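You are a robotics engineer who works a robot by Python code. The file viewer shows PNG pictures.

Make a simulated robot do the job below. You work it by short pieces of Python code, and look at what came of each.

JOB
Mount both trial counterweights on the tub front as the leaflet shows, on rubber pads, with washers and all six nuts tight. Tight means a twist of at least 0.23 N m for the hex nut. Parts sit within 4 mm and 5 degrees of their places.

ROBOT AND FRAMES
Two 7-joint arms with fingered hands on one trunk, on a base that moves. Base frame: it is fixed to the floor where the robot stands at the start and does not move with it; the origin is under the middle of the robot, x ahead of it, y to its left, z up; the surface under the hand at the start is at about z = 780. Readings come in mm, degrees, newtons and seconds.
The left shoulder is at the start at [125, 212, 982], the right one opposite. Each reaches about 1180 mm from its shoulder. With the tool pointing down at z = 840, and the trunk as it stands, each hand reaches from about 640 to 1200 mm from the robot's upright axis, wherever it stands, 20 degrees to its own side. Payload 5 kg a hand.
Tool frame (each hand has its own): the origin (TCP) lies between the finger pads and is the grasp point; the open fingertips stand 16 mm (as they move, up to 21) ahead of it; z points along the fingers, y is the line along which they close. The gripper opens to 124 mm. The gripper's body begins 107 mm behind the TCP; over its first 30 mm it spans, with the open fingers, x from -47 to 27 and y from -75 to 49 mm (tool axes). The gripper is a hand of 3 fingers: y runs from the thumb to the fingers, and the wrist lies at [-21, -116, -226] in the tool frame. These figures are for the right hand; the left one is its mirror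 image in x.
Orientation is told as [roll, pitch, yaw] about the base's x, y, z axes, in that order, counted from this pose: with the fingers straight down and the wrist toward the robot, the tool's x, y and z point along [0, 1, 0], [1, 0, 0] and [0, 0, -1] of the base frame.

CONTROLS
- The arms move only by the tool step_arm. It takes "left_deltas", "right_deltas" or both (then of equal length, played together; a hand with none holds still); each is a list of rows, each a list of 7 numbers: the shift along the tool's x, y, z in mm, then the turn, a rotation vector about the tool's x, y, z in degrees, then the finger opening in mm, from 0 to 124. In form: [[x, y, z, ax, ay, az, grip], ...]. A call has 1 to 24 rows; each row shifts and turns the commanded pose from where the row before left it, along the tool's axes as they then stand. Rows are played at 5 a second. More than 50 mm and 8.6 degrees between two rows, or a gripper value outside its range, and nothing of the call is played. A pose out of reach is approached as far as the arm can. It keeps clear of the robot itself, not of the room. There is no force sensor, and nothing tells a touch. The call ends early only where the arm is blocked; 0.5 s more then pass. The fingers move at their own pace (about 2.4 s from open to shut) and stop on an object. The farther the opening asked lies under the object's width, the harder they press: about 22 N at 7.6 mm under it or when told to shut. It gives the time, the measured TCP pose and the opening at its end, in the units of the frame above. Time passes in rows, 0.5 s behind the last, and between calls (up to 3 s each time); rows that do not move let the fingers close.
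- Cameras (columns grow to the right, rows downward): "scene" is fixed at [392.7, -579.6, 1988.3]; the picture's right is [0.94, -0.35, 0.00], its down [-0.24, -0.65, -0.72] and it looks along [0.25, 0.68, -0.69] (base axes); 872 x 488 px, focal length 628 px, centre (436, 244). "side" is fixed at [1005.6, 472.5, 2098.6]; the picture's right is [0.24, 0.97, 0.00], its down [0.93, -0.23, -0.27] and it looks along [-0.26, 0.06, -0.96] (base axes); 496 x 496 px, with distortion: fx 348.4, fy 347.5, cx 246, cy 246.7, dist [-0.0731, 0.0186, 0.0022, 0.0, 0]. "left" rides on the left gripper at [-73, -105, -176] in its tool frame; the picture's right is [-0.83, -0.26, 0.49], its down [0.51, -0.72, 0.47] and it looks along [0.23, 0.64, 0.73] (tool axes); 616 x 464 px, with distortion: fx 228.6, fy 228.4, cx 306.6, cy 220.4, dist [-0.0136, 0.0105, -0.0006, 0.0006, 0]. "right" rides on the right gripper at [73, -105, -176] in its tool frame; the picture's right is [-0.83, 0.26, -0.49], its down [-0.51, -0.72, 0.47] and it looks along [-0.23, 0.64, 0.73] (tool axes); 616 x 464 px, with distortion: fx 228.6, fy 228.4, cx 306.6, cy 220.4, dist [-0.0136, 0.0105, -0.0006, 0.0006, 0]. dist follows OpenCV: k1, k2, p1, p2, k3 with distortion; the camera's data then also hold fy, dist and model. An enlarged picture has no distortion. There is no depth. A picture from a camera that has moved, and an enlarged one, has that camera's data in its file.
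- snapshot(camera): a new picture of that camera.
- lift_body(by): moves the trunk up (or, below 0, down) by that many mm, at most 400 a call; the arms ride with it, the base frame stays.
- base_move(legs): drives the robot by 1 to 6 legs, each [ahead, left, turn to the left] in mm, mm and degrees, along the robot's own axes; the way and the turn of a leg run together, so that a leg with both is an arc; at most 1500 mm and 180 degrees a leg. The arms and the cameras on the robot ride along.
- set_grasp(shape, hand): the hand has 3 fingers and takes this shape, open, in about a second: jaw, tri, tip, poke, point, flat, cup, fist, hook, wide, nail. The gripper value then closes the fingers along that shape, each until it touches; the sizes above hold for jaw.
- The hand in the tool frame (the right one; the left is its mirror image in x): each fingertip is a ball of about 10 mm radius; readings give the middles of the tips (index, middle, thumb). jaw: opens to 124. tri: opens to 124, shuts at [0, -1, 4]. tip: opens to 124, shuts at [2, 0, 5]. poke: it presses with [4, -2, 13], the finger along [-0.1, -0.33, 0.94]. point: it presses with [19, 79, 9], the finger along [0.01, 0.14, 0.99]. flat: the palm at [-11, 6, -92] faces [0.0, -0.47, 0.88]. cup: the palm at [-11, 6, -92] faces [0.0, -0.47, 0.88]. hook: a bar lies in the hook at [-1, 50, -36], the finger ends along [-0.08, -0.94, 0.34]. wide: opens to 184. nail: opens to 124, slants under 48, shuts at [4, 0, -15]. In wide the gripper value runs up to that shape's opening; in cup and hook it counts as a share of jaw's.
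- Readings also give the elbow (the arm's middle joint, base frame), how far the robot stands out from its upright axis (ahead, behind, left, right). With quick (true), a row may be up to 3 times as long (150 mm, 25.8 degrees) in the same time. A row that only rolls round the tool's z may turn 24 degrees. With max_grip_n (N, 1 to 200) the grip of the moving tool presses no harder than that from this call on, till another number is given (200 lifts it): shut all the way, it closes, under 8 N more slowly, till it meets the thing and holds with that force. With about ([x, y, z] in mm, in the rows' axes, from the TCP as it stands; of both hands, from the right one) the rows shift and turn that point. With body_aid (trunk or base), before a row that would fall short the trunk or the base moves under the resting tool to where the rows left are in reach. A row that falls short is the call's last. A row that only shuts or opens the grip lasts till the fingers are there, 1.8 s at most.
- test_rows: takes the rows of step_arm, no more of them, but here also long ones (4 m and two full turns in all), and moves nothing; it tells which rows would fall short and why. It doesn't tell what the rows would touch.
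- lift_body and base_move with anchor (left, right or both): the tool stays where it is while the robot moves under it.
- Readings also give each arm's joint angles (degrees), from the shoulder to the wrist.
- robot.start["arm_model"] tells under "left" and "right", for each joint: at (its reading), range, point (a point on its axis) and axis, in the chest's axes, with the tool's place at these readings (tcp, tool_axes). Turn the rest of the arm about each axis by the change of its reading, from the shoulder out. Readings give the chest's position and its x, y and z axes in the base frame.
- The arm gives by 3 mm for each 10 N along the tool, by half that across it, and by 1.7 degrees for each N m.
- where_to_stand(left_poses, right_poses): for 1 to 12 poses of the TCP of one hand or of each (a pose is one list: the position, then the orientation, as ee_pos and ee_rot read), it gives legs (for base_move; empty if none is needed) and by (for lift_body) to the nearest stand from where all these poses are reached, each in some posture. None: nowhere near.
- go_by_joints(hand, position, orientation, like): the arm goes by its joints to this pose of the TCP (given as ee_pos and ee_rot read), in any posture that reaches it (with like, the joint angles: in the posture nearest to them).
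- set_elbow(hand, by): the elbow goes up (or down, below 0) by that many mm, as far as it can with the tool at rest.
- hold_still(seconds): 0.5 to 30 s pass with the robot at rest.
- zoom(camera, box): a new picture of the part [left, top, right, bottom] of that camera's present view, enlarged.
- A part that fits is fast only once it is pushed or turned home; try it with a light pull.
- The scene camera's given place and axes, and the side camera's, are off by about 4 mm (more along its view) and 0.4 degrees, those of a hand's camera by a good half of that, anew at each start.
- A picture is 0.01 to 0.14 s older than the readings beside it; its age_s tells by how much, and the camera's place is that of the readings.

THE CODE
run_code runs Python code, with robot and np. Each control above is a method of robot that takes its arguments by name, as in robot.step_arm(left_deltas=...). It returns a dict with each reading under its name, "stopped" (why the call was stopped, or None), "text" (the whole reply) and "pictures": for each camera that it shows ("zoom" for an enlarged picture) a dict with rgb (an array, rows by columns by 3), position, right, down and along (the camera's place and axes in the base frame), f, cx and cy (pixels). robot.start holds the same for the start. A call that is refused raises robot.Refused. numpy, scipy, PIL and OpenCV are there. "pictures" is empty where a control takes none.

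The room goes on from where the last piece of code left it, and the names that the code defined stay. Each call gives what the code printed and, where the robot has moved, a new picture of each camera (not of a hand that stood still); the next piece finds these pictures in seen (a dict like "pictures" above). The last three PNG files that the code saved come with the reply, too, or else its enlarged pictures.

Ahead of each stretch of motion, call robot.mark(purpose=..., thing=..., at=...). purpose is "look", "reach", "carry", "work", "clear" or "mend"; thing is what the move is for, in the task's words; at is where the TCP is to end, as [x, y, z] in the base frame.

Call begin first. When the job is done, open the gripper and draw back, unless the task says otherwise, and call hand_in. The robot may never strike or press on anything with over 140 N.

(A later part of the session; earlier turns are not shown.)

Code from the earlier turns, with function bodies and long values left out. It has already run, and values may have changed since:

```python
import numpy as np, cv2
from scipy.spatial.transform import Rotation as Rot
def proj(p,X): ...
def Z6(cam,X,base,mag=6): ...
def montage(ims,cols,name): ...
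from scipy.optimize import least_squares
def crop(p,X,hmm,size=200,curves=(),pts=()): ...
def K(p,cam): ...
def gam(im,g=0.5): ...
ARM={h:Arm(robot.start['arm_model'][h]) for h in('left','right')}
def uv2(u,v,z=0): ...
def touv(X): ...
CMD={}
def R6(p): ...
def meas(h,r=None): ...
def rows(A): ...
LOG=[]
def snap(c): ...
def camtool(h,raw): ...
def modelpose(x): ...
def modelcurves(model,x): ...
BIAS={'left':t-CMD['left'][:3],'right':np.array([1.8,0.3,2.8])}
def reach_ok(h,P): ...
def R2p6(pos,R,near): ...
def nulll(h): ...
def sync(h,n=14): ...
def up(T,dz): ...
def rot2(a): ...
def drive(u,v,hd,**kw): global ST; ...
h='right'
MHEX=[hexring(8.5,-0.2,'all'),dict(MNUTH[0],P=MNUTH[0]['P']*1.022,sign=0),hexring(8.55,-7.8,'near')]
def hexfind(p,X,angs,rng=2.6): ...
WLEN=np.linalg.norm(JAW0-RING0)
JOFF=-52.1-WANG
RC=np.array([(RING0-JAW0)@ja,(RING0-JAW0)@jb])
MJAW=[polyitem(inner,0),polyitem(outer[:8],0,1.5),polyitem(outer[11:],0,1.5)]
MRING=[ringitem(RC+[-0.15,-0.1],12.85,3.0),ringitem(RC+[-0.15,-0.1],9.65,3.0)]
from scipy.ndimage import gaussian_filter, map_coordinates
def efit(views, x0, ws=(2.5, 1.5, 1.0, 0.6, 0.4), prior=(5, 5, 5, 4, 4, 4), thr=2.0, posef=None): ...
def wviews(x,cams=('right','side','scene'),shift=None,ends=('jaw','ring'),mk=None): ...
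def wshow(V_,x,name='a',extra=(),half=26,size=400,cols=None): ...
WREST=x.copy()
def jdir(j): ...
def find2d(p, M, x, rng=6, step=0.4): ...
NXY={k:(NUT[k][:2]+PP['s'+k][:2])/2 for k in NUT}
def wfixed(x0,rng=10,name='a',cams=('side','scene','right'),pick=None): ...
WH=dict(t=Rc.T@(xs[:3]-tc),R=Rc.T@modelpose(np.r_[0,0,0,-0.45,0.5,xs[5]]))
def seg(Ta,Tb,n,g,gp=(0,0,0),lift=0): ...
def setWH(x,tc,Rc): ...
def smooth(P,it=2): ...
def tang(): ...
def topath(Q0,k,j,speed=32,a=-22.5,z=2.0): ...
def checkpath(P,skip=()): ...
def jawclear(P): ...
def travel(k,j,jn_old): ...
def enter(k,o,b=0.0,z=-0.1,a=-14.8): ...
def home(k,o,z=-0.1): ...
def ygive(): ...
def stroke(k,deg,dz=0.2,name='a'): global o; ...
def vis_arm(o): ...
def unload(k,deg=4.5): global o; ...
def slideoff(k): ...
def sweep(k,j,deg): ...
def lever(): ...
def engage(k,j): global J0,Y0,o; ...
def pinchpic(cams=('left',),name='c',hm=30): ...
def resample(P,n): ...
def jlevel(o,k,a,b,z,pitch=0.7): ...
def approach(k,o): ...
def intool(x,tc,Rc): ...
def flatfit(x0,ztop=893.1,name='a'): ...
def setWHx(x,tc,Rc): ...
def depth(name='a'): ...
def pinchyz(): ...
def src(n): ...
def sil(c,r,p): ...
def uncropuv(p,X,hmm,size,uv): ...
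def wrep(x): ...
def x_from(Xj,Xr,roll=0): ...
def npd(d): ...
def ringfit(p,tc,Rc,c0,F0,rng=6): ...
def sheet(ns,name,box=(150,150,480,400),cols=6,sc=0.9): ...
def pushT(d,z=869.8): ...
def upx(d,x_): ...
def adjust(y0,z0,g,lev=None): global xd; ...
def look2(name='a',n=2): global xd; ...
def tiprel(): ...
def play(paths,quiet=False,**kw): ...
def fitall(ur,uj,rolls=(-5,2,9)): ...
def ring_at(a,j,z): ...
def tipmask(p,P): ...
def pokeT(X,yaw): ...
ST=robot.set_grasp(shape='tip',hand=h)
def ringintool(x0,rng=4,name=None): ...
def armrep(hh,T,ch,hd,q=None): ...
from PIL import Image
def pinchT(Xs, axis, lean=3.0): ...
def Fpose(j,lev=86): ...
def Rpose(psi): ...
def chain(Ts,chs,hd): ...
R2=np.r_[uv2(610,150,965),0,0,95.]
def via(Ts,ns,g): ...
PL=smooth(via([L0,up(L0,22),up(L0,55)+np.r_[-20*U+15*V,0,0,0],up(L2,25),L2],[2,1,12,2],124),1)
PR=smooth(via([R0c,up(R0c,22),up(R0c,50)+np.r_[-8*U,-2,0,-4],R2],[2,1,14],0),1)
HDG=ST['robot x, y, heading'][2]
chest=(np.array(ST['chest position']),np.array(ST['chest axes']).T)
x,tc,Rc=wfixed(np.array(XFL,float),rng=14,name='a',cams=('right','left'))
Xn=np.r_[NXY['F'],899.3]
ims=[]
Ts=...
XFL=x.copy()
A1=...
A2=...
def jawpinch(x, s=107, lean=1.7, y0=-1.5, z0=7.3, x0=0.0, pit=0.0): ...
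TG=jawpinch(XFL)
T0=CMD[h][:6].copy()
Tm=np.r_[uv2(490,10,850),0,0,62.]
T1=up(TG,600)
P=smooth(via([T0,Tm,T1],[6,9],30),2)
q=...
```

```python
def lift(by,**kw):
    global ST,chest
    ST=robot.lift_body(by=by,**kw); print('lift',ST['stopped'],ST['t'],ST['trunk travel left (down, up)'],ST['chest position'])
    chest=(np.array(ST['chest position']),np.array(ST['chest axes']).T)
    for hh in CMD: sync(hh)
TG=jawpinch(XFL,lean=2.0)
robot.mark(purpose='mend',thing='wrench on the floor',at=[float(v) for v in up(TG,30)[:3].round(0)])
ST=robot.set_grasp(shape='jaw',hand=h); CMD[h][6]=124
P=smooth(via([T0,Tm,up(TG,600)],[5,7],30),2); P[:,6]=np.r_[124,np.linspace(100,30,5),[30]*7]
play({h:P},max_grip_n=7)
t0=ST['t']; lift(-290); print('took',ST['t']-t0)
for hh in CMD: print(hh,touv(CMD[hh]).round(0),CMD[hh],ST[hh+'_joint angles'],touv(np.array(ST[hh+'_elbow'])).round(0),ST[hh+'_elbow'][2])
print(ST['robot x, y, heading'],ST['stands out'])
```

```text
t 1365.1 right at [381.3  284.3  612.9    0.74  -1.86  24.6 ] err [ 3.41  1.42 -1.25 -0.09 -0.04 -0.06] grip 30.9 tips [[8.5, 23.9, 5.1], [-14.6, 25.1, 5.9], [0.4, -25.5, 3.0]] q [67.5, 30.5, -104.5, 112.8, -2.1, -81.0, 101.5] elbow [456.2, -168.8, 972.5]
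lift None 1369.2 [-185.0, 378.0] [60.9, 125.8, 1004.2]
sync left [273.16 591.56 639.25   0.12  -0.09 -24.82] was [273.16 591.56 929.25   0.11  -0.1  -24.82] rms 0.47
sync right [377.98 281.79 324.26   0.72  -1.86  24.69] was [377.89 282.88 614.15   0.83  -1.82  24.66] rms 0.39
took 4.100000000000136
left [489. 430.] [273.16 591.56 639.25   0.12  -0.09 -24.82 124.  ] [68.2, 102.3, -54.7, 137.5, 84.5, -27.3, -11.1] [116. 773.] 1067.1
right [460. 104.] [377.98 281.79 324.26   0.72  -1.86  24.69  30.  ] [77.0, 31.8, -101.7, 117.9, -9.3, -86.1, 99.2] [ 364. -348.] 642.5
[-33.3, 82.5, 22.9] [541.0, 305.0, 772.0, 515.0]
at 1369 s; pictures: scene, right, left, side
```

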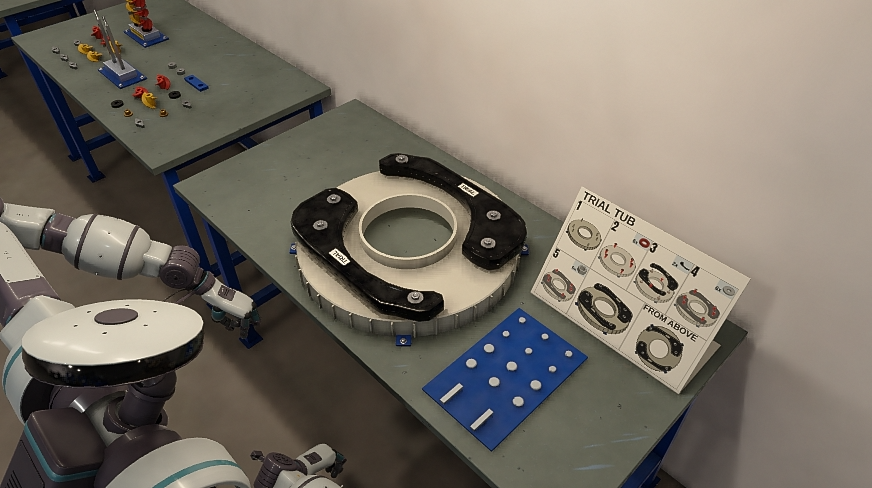

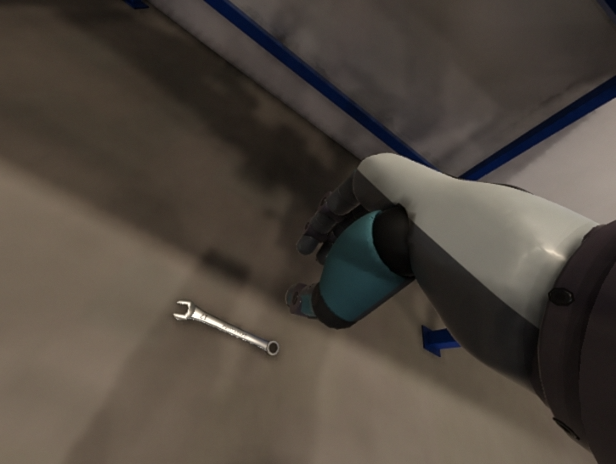

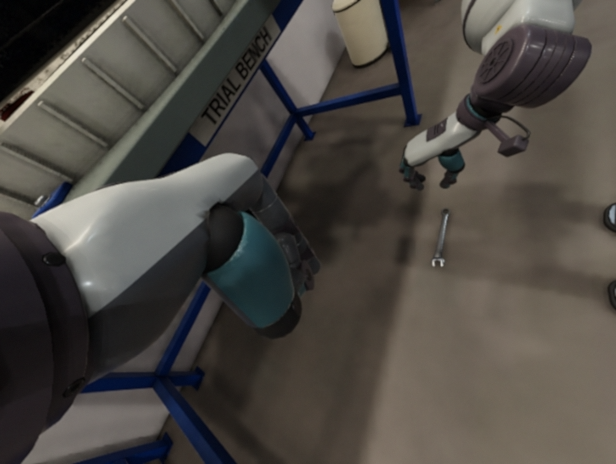

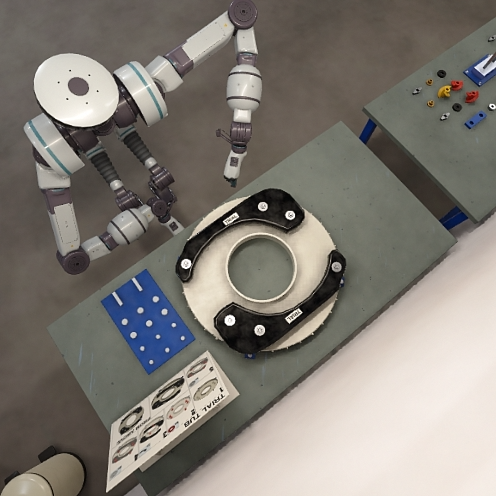

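```python
x,tc,Rc=wfixed(XFL,rng=8,name='a',cams=('right','left'))
print('tc',tc.round(2),'CMD',CMD[h][:3],'meas',meas(h)[:3])
XFL=x.copy(); XFL[2]=6.9; XFL[3:5]=0
TG=jawpinch(XFL,lean=2.0); print(TG)
P=seg(CMD[h],up(TG,20),10,30); reach_ok(h,P)
robot.mark(purpose='reach',thing='wrench',at=[float(v) for v in TG[:3].round(0)])
play({h:P})
print(ST['chest position'],touv(np.array(ST['right_elbow'])))
```

```text
right jaw 0.87 [-1.2  1.1 -0.1]
   right ring 1.0 [-1.4  0.4 -0.6]
   left jaw 0.92 [ 1.5  2.  -0.2]
   left ring 0.9 [ 0.6  0.9 -0.3]
wrench [344.7  357.27   1.7    0.11  -0.84 128.06] ring [421.03 184.78   5.5 ] fit 0.55 in tool jaw [ 80.3 -11.6 323.3] ring [-108.3  -13.9  319. ]
tc [378.02 283.3  325.05] CMD [377.98 281.79 324.26] meas [378.7 283.5 324.9]
[379.49 282.83  14.15   0.81  -1.83  23.89]
t 1371.7 right at [378.7  284.8   33.3    0.64  -1.91  24.3 ] err [-0.79  1.97 -0.85 -0.17 -0.08  0.41] grip 30.9 tips [[8.6, 25.0, 4.4], [-14.6, 25.1, 5.9], [0.4, -25.5, 3.0]] q [65.6, 16.6, -105.1, 69.2, -21.6, -58.1, 115.8] elbow [370.4, -85.4, 562.4]
[61.9, 124.5, 1004.9] [ 304.04 -228.14]
at 1372 s; pictures: scene, right, side, a.png
```

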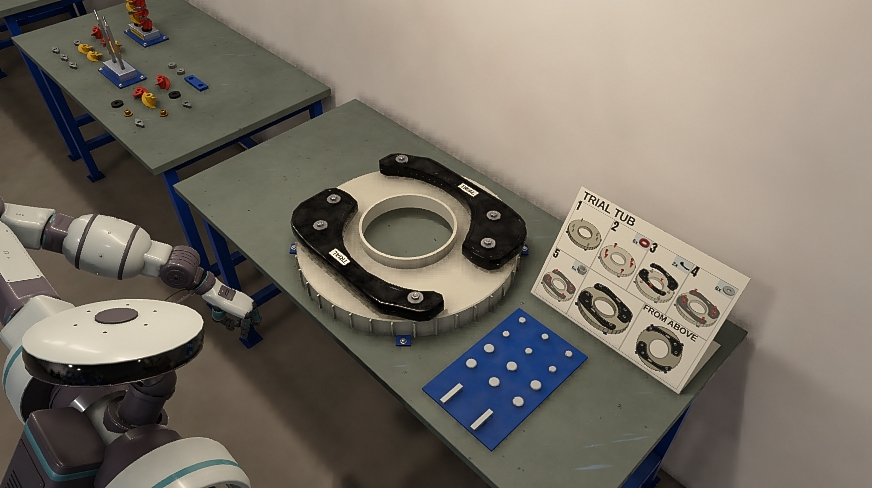

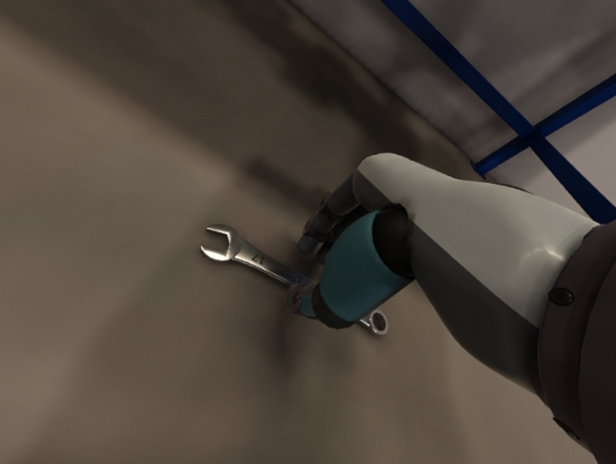

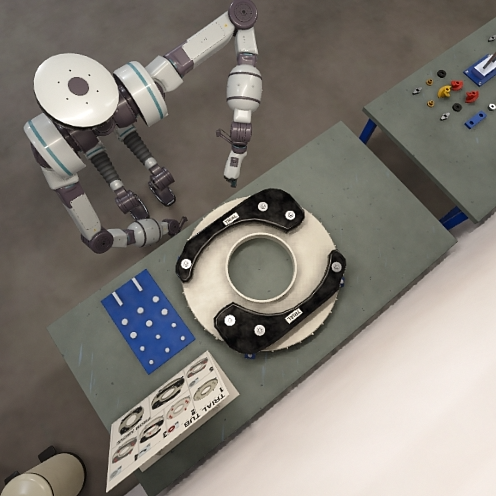

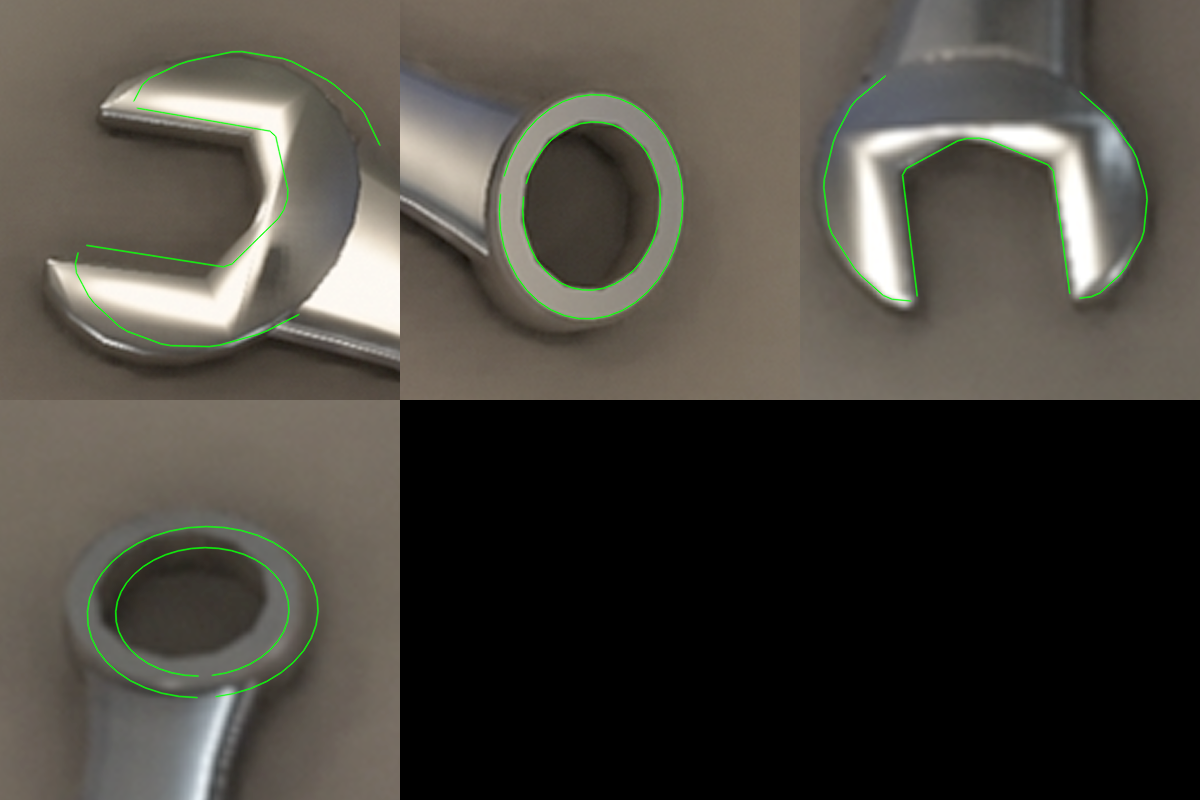

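```python
def floorfit(x0,rng=6,name='a',mk=None,lock=True):
    V_,raw=wviews(x0,cams=(h,),mk=mk); Rm=modelpose(x0); tg=[]
    for (p,M,_,_),loc in zip(V_,(np.zeros(3),np.r_[RC,3])):
        D,s=find2d(p,M,x0,rng,0.4); X=x0[:3]+Rm@loc+D; v=X-p['position']; tg.append((loc,X,v/np.linalg.norm(v),s))
    x1=least_squares(lambda y:np.concatenate([np.cross(y[:3]+modelpose(y)@l-X,v)/0.3 for l,X,v,s in tg]+[(y-x0)/[20,20,5,0.2,0.2,20]]),x0).x
    x,fr,info=efit(V_,x1,ws=(1.0,0.7,0.5,0.4),prior=(1,1,1,0.15,0.15,1) if lock else (1,1,1,1,1,1)); tc,Rc=camtool(h,raw)
    Rw=modelpose(x); rg=x[:3]+Rw@np.r_[RC,3]
    print('wrench',x.round(2),'fit %.2f'%fr,[round(t[3],2) for t in tg],'in tool jaw',(Rc.T@(x[:3]-tc)).round(2),'ring',(Rc.T@(rg-tc)).round(2),'tc',tc.round(2))
    if name: wshow(V_,x,name,size=600)
    return x,tc,Rc
XF0=XFL.copy(); XF0[:2]=[342.5,357.5]; XF0[5]=128.7
x,tc,Rc=floorfit(XF0)
print(R2p6(tc,Rc,24),CMD[h])
zz=K(Z6(h,CMD[h][:3]+[0,0,-20]+30*jdir(114),K(snap(h),h),2.5),h); Image.fromarray(gam(zz['rgb'],0.6)).save('b.png')
```

```text
wrench [341.86 355.31   0.7   -1.33  -0.07 129.34] fit 0.81 [np.float64(0.75), np.float64(0.97)] in tool jaw [78.99 -6.69 30.74] ring [-109.53   -3.11   24.27] tc [379.23 285.58  31.85]
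[379.23 285.58  31.85   0.74  -1.99  24.17] [379.49 282.83  34.15   0.81  -1.83  23.89  30.  ]
at 1372 s; pictures: a.png, b.png
```

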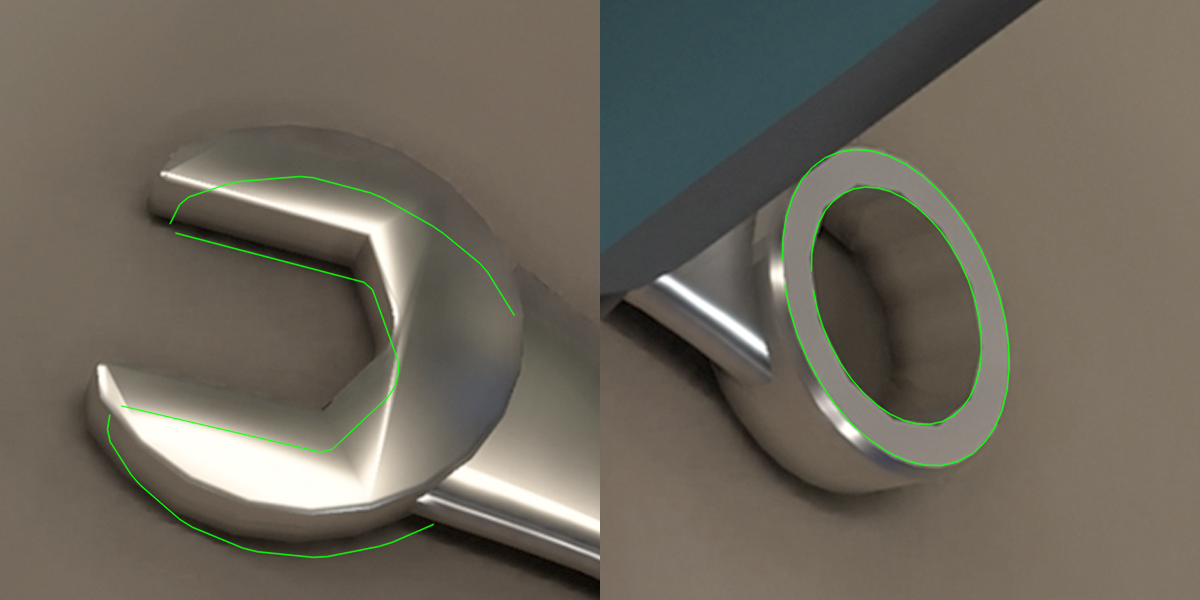

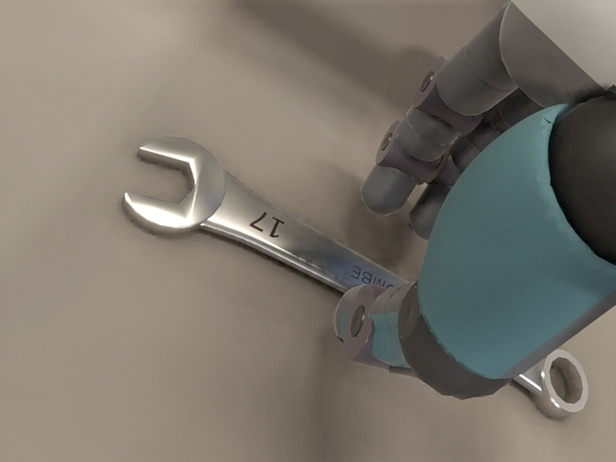

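```python
print([(len(m['P']),m.get('vis'),m['P'][0].round(1),m['P'][-1].round(1),m['N'][len(m['P'])//2].round(2)) for m in MJAW])
print([(len(m['P']),m.get('vis'),m['P'][0].round(1)) for m in MRING],[(len(m['P']),m.get('vis'),m['P'][0].round(1)) for m in MHEX])
def mjaw2(p,x):
    R=modelpose(x); c=R.T@(p['position']-x[:3]); out=list(MJAW)
    for m in MJAW:
        P=m['P']+[0,0,-6.6]; v=c-P; v/=np.linalg.norm(v,axis=1)[:,None]; k=(v*m['N']).sum(1)>0.2
        if k.sum()>2: out.append(dict(P=P[k],N=m['N'][k],vis='all'))
    return out
def floorfit(x0,rng=4,name='a',mk=None,pri=(1,1,1,0.15,0.15,1),tilt=0.2):
    V_,raw=wviews(x0,cams=(h,),mk=mk); Rm=modelpose(x0); tg=[]
    V_[0]=(V_[0][0],mjaw2(V_[0][0],x0))+V_[0][2:]
    for (p,M,_,_),loc in zip(V_,(np.zeros(3),np.r_[RC,3])):
        D,s=find2d(p,M,x0,rng,0.3); X=x0[:3]+Rm@loc+D; v=X-p['position']; tg.append((loc,X,v/np.linalg.norm(v),s))
    x1=least_squares(lambda y:np.concatenate([np.cross(y[:3]+modelpose(y)@l-X,v)/0.3 for l,X,v,s in tg]+[(y-x0)/[20,20,5,tilt,tilt,20]]),x0).x
    x,fr,info=efit(V_,x1,ws=(1.0,0.7,0.5,0.4),prior=pri); tc,Rc=camtool(h,raw)
    Rw=modelpose(x); rg=x[:3]+Rw@np.r_[RC,3]
    print('wrench',x.round(2),'fit %.2f'%fr,[round(float(t[3]),2) for t in tg],'in tool jaw',(Rc.T@(x[:3]-tc)).round(2),'ring',(Rc.T@(rg-tc)).round(2),'tc',tc.round(2))
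    if name: wshow(V_,x,name,size=600,extra=[m['P']@Rw.T+x[:3] for m in V_[0][1][len(MJAW):]])
    return x,tc,Rc
x,tc,Rc=floorfit(XF0,pri=(2,2,2,0.6,0.6,1))
```

```text
[(52, 'all', array([12.2,  8.6,  0. ]), array([12.2, -8.6,  0. ]), array([-1., -0.,  0.])), (20, 'all', array([12.8,  9.7,  0. ]), array([-15. ,  12.9,   0. ]), array([0.2 , 0.98, 0.  ])), (24, 'all', array([-18.1,  -9.3,   0. ]), array([12.8, -9.4,  0. ]), array([ 0.01, -1.  ,  0.  ]))]
[(40, 'all', array([-170.2,   46.1,    3. ])), (40, 'all', array([-173.4,   46.1,    3. ]))] [(54, 'all', array([ 8.5, -4.1, -0.2])), (48, 'all', array([5.4, 0. , 0. ])), (54, 'near', array([ 8.6, -4.1, -7.8]))]
wrench [341.97 357.94   6.15  -0.44   0.26 128.6 ] fit 0.76 [0.78, 0.97] in tool jaw [81.33 -5.32 25.33] ring [-107.3    -4.31   21.86] tc [379.23 285.58  31.85]
at 1372 s; pictures: a.png
```

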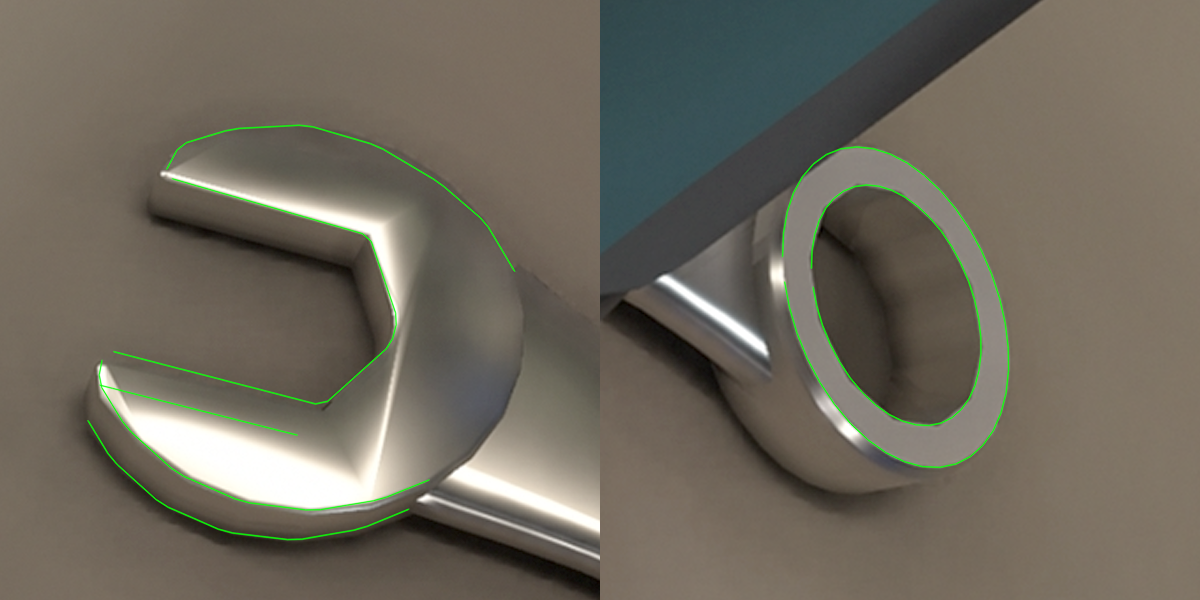

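```python
def rect(p,x,z,half=24,ppm=18,c=(-2,0)):
    R=modelpose(x); g=np.arange(-half,half,1/ppm); A,B=np.meshgrid(g+c[0],-g+c[1]); Q=np.c_[A.ravel(),B.ravel(),np.full(A.size,z)]@R.T+x[:3]; u=proj(p,Q)
    im=np.stack([map_coordinates(p['rgb'][...,k].astype(float),[u[:,1]-0.5,u[:,0]-0.5],order=3,mode='nearest') for k in range(3)],-1).reshape(len(g),len(g),3).clip(0,255).astype(np.uint8)
    return np.ascontiguousarray(im),lambda P:np.c_[(P[:,0]-c[0]+half)*ppm,(half-(P[:,1]-c[1]))*ppm]
pj=K(Z6(h,x[:3],K(snap(h),h),6),h); pj['cam']=h
import cv2
ims=[]
for z_ in (0,-6.6):
    im,f=rect(pj,x,z_); im=gam(im,0.6).copy()
    for m in MJAW:
        for u_ in f(m['P'])[::2]: cv2.circle(im,(int(u_[0]),int(u_[1])),2,(0,255,0),-1)
    ims.append(im)
montage(ims,2,'a')
```

```text
at 1372 s; pictures: a.png
```

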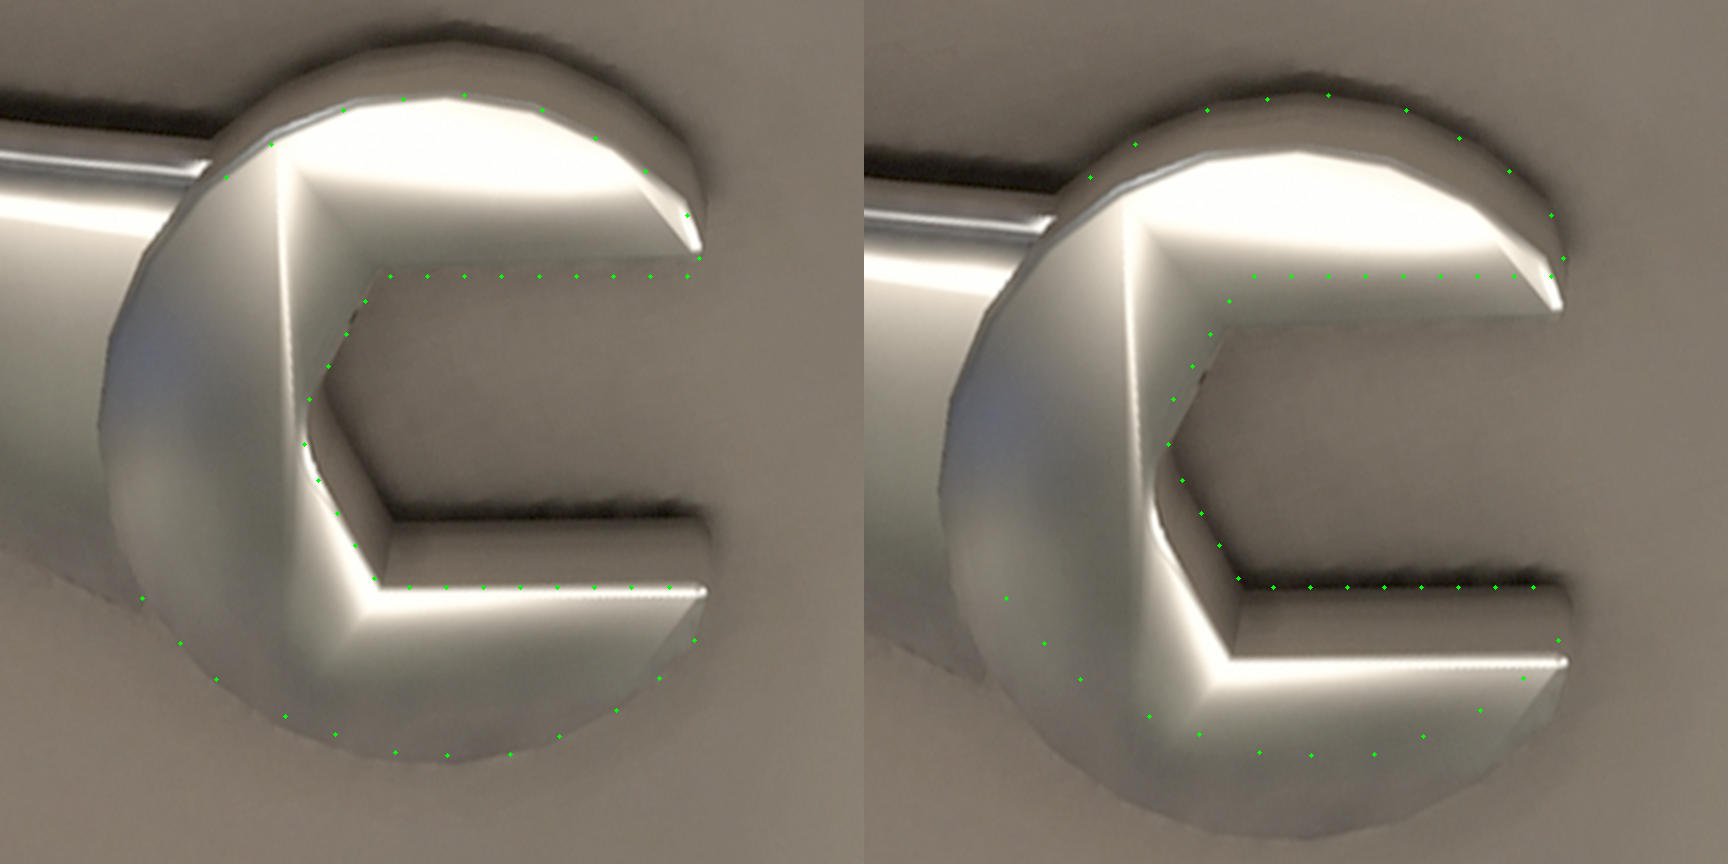

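```python
OLD=dict(MJAW=[dict(m) for m in MJAW],MRING=[dict(m) for m in MRING],RC=RC.copy(),JOFF=JOFF,WREST=np.array(WREST,float).copy())
px2=lambda L:np.array([[(a-432)/18-2,(432-b)/18] for a,b in L])
dR=1.2; dS=np.array([0,0.3]); tf=lambda P:(P-dS)@rot2(-dR).T
inner=tf(px2([(698,253),(378,268),(303,430),(381,590),(706,591)])); print(inner.round(2))
near=tf(px2([(700,247),(688,205),(615,150),(535,108),(446,98),(357,103),(272,135),(205,185),(145,255),(110,340),(99,428),(108,515),(145,605),(205,675),(280,727),(360,756),(445,764),(535,748),(615,712),(688,655),(706,595)]))
print(near.round(1).tolist()); print(np.linalg.norm(near-[-2,0],axis=1).round(2))
def polyitem(V_,step=1.0,sg=1):
    P=[];N=[]
    for a,b in zip(V_[:-1],V_[1:]):
        L=np.linalg.norm(b-a); n=max(1,int(round(L/step))); t=(b-a)/L
        for s in (np.arange(n)+0.5)/n: P.append(np.r_[a+(b-a)*s,0]); N.append(sg*np.r_[t[1],-t[0],0])
    return dict(P=np.array(P),N=np.array(N),vis='all')
inn=np.array([[13.0,9.38],[-4.9,8.94],[-9.2,0],[-4.9,-8.94],[13.0,-9.38]])
out1=near[1:8].copy(); out2=near[12:20].copy()
MJAW[:]=[polyitem(inn,1.0,-1),polyitem(out1,1.3,1),polyitem(out2,1.3,1)]
print([m['N'][3].round(2) for m in MJAW])
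rc=tf(OLD['RC'][None])[0]
for m,m0 in zip(MRING,OLD['MRING']): m['P']=m0['P']+np.r_[rc-OLD['RC'],0]
RC=rc; WLEN=float(np.linalg.norm(RC)); JOFF=float(np.degrees(np.arctan2(RC[1],-RC[0]))); print(RC,WLEN,JOFF)
WREST=OLD['WREST'].copy(); WREST[5]+=dR
x0=x.copy(); x0[5]+=dR; x0[3:5]=0
x,tc,Rc=floorfit(x0,rng=2,pri=(2,2,2,1,1,1))
```

```text
[[12.98  9.37]
 [-4.81  8.91]
 [-9.17  0.  ]
 [-5.02 -8.97]
 [13.03 -9.41]]
[[13.1, 9.7], [12.5, 12.1], [8.5, 15.2], [4.1, 17.6], [-0.8, 18.3], [-5.8, 18.1], [-10.5, 16.4], [-14.3, 13.7], [-17.7, 9.9], [-19.8, 5.2], [-20.5, 0.4], [-20.1, -4.5], [-18.1, -9.5], [-14.9, -13.5], [-10.8, -16.5], [-6.4, -18.2], [-1.7, -18.7], [3.3, -17.9], [7.8, -16.0], [12.0, -12.9], [13.0, -9.6]]
[17.95 18.84 18.46 18.64 18.31 18.5  18.52 18.45 18.6  18.54 18.5  18.65 18.75 18.66 18.67 18.69 18.72 18.71 18.8  19.03 17.85]
[array([ 0.02, -1.  , -0.  ]), array([0.62, 0.79, 0.  ]), array([-0.77, -0.63,  0.  ])]
[-181.9    49.72] 188.56954329050365 15.286592045727067
wrench [342.04 357.63   5.71  -0.31  -0.13 129.79] fit 0.89 [0.87, 0.98] in tool jaw [81.03 -5.39 25.77] ring [-107.53   -4.15   22.14] tc [379.23 285.58  31.85]
at 1372 s; pictures: a.png
```

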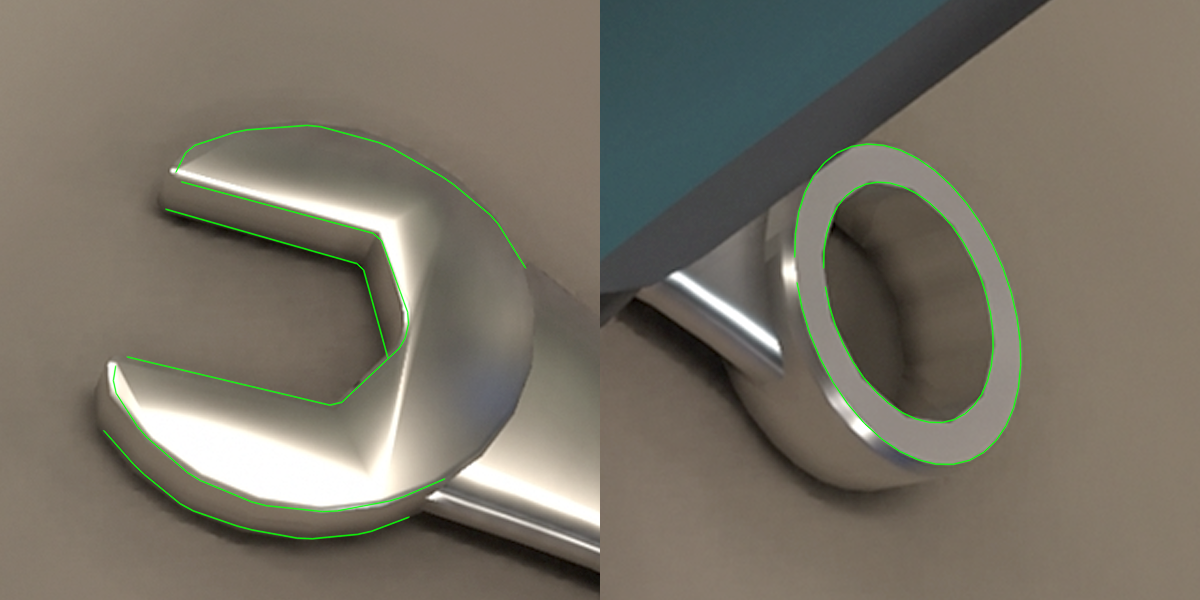

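```python
def relmove(x,tc,Rc,s=107,lean=2.0,y0=-1.5,z0=6.0):
    R=modelpose(x); e=-R@np.r_[RC/WLEN,0]; e[2]=0; e/=np.linalg.norm(e); n=np.array([0,0,1.])
    Rh=np.c_[e,np.cross(-n,e),-n]@Rot.from_rotvec([-np.radians(lean),0,0]).as_matrix(); X=x[:3]+R@np.r_[RC*(1-s/WLEN),0]
    Tn=R2p6(X-Rh@[0,y0,z0],Rh,CMD[h][5]); Tc=R2p6(tc,Rc,CMD[h][5]); d=Tn-Tc; d[3:5]=0
    return CMD[h][:6]+d
T1=relmove(x,tc,Rc); print(T1-CMD[h][:6])
Tm=T1.copy(); Tm[2]+=9
P=np.array([np.r_[CMD[h][:6],30],np.r_[Tm,29],np.r_[up(T1,3),27],np.r_[T1,26]])
play({h:P})
x,tc,Rc=floorfit(x,rng=4,pri=(2,2,2,1,1,1)); setWH(x,tc,Rc)
def showW():
    t,R=WH['t'],WH['R']; e=R@np.r_[RC,0]/WLEN; s=(0-t[0])/e[0]; g=t+e*s
    print('   lever %.1f plane at pinch y %.2f z %.2f | droop(jaw down) %.2f swivel %.2f roll %.1f'%(s,g[1],g[2],np.degrees(np.arcsin(-e[2])),np.degrees(np.arcsin(-e[1])),np.degrees(np.arcsin(R[1,2]))))
showW()
```

```text
[ -2.19  -1.64 -19.61   0.     0.     0.33]
t 1372.7 right at [375.7  283.5   17.1    0.83  -1.6   24.2 ] err [-1.6   2.31  2.56  0.02  0.23 -0.02] grip 26.7 tips [[7.1, 18.8, 4.0], [-15.7, 22.6, 4.4], [0.8, -23.3, 3.0]] q [64.6, 15.5, -104.6, 65.8, -22.5, -56.0, 116.7] elbow [361.4, -79.8, 556.8]
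wrench [341.78 356.85   5.12  -0.58   0.06 129.66] fit 0.85 [0.87, 0.97] in tool jaw [81.24 -2.04 11.03] ring [-107.3    -1.14    6.46] tc [376.59 283.43  16.22]
   lever 81.2 plane at pinch y -1.70 z 10.35 | droop(jaw down) 0.48 swivel -0.24 roll 1.9
at 1373 s; pictures: scene, right, side, a.png
```

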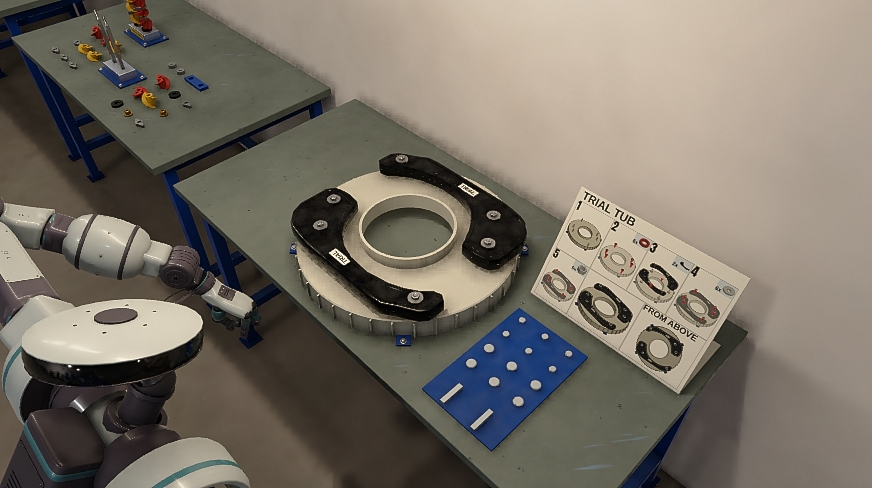

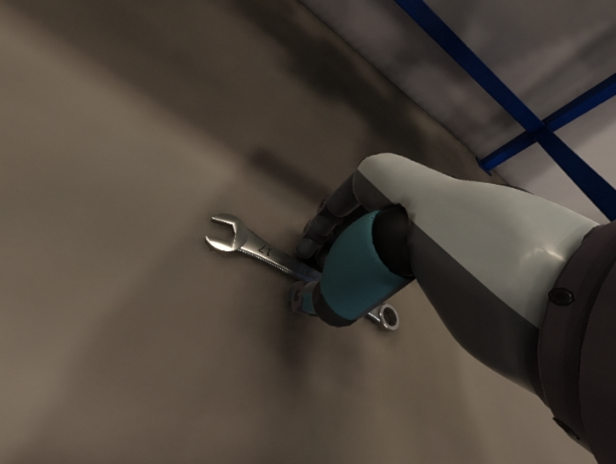

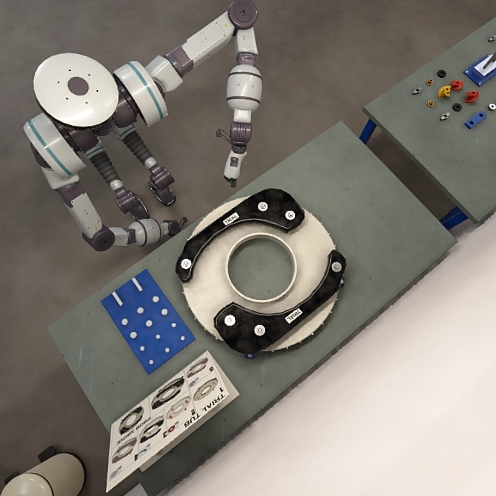

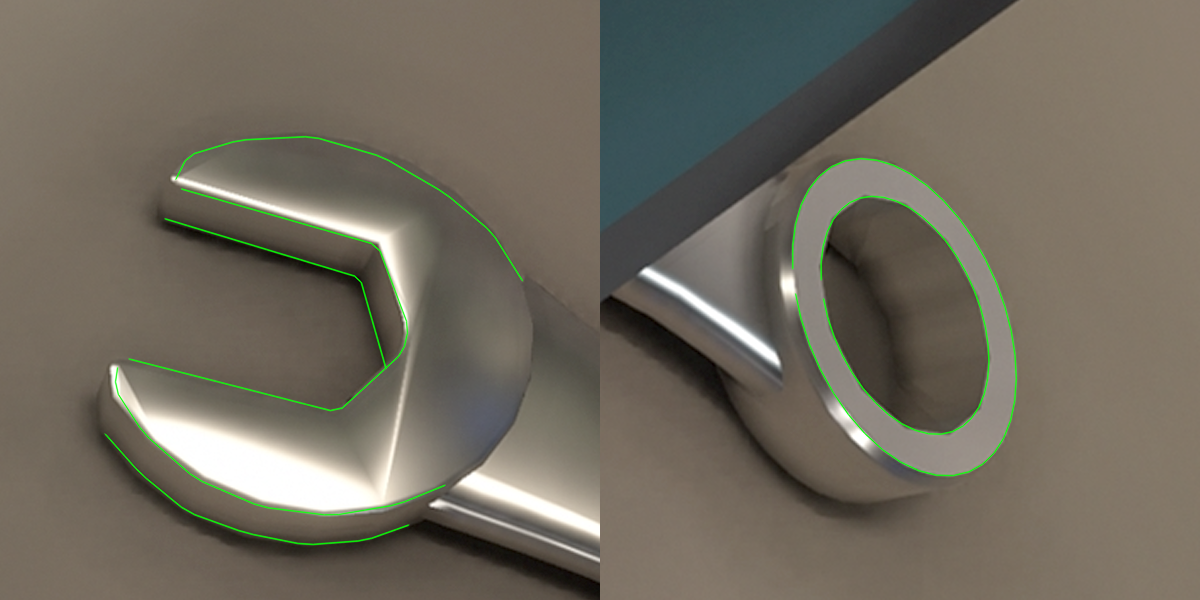

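```python
raw=snap(h); tc,Rc=camtool(h,raw); tips=np.array(raw.get('tips',ST[h+'_fingertips']))
def ballcur(p,C,r):
    v=C-p['position']; v/=np.linalg.norm(v); e1=np.cross(v,[0,0,1.]); e1/=np.linalg.norm(e1); e2=np.cross(v,e1); t=np.linspace(0,2*np.pi,50)
    return C+r*(np.cos(t)[:,None]*e1+np.sin(t)[:,None]*e2)
Xc=tc+Rc@[0,0,8]
p1=K(Z6(h,Xc,K(raw,h),5),h)
cur=[ballcur(p1,tc+Rc@t_,10) for t_ in tips]
im1=gam(crop(p1,Xc,42,850,cur)[0],0.5)
p2=K(Z6('left',Xc,K(snap('left'),'left'),6),'left')
im2=gam(crop(p2,Xc,60,850,[])[0],0.5)
montage([im1,im2],2,'a')
print(tips)
```

```text
[[  7.1  18.8   4. ]
 [-15.7  22.6   4.4]
 [  0.8 -23.3   3. ]]
at 1373 s; pictures: a.png
```

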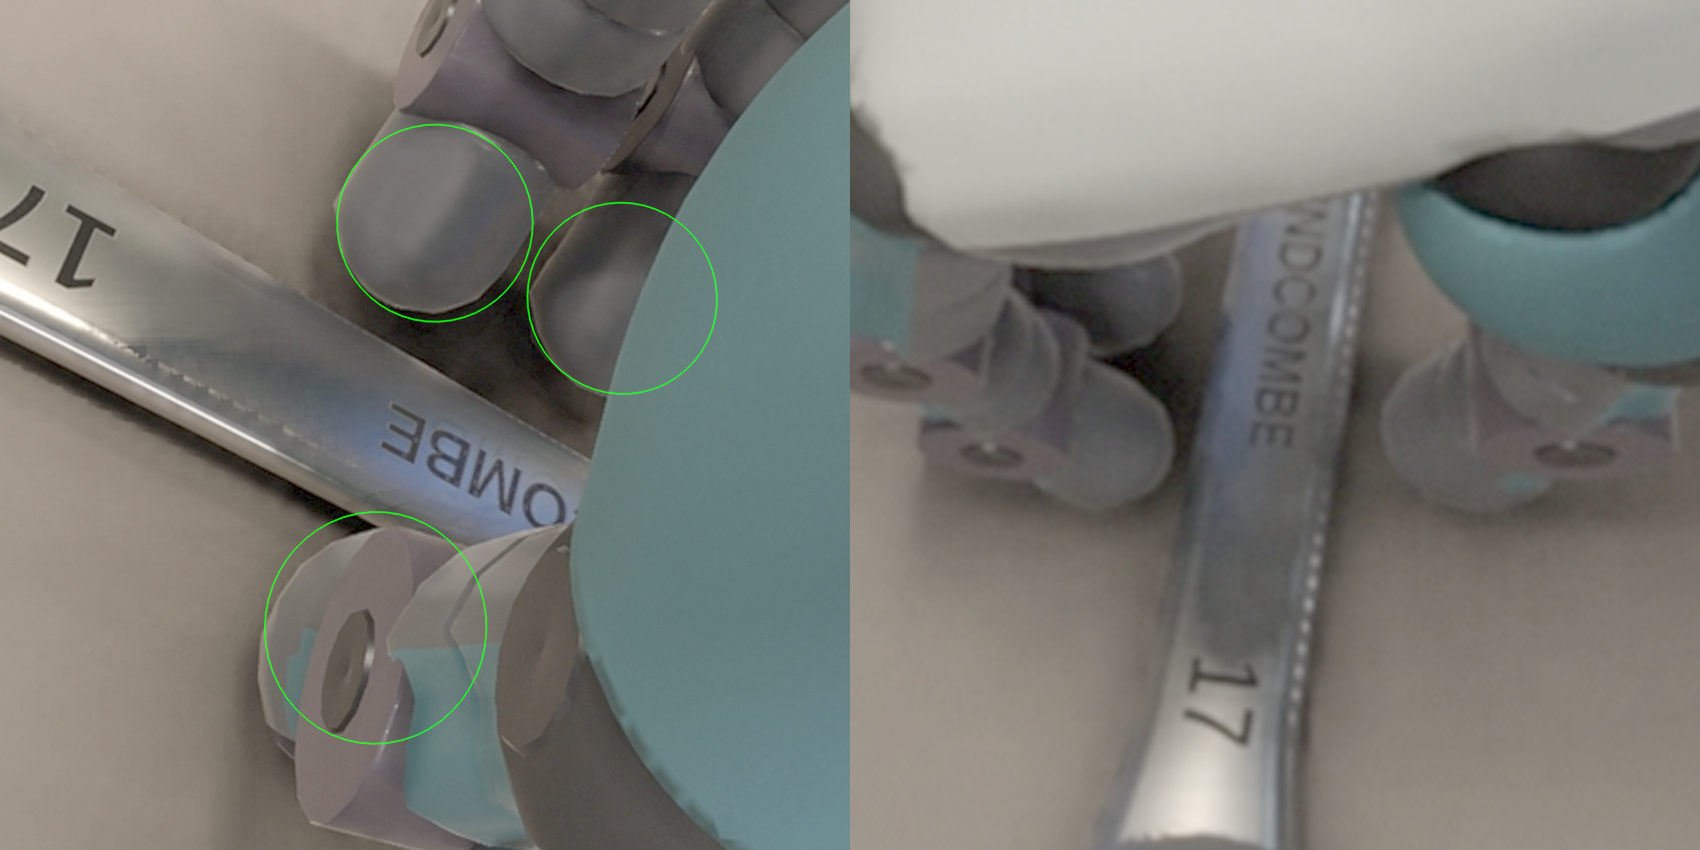

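```python
XW=x.copy()
robot.mark(purpose='mend',thing='wrench',at=[float(v) for v in up(CMD[h],-14)[:3].round(0)])
Tb=CMD[h][:6].copy()     # with this command the free TCP would put the handle plane at tool z 6.0, y -1.5, x=0 at s=107
play({h:np.array([np.r_[Tb,26],np.r_[up(Tb,8),30],np.r_[up(Tb,14),40]])},quiet=True)
ST=robot.set_grasp(shape='nail',hand=h); CMD[h][6]=124
x,tc,Rc=floorfit(XW,rng=4,name=None,pri=(2,2,2,1,1,1)); setWH(x,tc,Rc); showW()
def relmove(x,tc,Rc,s=107,lean=3.0,y0=-1.0,z0=-11.0,x0=4.0):
    R=modelpose(x); e=-R@np.r_[RC/WLEN,0]; e[2]=0; e/=np.linalg.norm(e); n=np.array([0,0,1.])
    Rh=np.c_[e,np.cross(-n,e),-n]@Rot.from_rotvec([-np.radians(lean),0,0]).as_matrix(); X=x[:3]+R@np.r_[RC*(1-s/WLEN),0]
    Tn=R2p6(X-Rh@[x0,y0,z0],Rh,CMD[h][5]); Tc=R2p6(tc,Rc,CMD[h][5]); T=CMD[h][:6]+Tn-Tc; T[3:5]=Tn[3:5]
    return T
T1=relmove(x,tc,Rc,z0=-5.0); print(T1-CMD[h][:6])
T0=CMD[h][:6].copy()
P=np.array([np.r_[T0,124],np.r_[T0,28]]+[np.r_[T0+(T1-T0)*s,28] for s in (0.3,0.65,0.9,1.0)])
play({h:P})
x,tc,Rc=floorfit(x,rng=4,pri=(2,2,2,1,1,1)); setWH(x,tc,Rc); showW()
def tipview(name='b',half=42):
    raw=snap(h); tc,Rc=camtool(h,raw); tips=np.array(ST[h+'_fingertips']); Xc=tc+Rc@[4,0,-8]
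    p1=K(Z6(h,Xc,K(raw,h),5),h); im1=gam(crop(p1,Xc,half,850,[ballcur(p1,tc+Rc@t_,10) for t_ in tips[[0,2]]])[0],0.5)
    p2=K(Z6('left',Xc,K(snap('left'),'left'),6),'left'); montage([im1,gam(crop(p2,Xc,60,850,[])[0],0.5)],2,name)
tipview()
```

```text
wrench [341.47 357.31   5.4   -0.56  -0.06 129.73] fit 0.80 [0.88, 0.75] in tool jaw [83.03 -2.54 21.69] ring [-105.52   -1.44   17.64] tc [377.02 282.34  27.47]
   lever 83.0 plane at pinch y -2.10 z 21.23 | droop(jaw down) 0.32 swivel -0.30 roll 2.3
[  1.02  -2.4  -26.24   0.43  -0.9    0.28]
t 1380.5 right at [378.8  279.3    1.     1.44  -2.64  24.71] err [ 0.48  0.51 -1.29  0.19  0.09  0.2 ] grip 28.6 tips [[4.0, 23.7, -14.4], [-12.9, -3.5, -56.1], [2.4, -25.0, -16.3]] q [63.7, 14.4, -104.9, 62.0, -25.6, -54.3, 119.4] elbow [351.8, -75.2, 553.2]
wrench [340.88 358.17   6.63  -0.41  -0.4  129.83] fit 0.76 [0.85, 0.66] in tool jaw [85.98 -0.18 -3.81] ring [-102.54   -0.56   -8.9 ] tc [377.2  280.24   2.7 ]
   lever 86.0 plane at pinch y -0.42 z -4.77 | droop(jaw down) 0.63 swivel 0.16 roll 2.8
at 1381 s; pictures: scene, right, side, a.png, b.png
```

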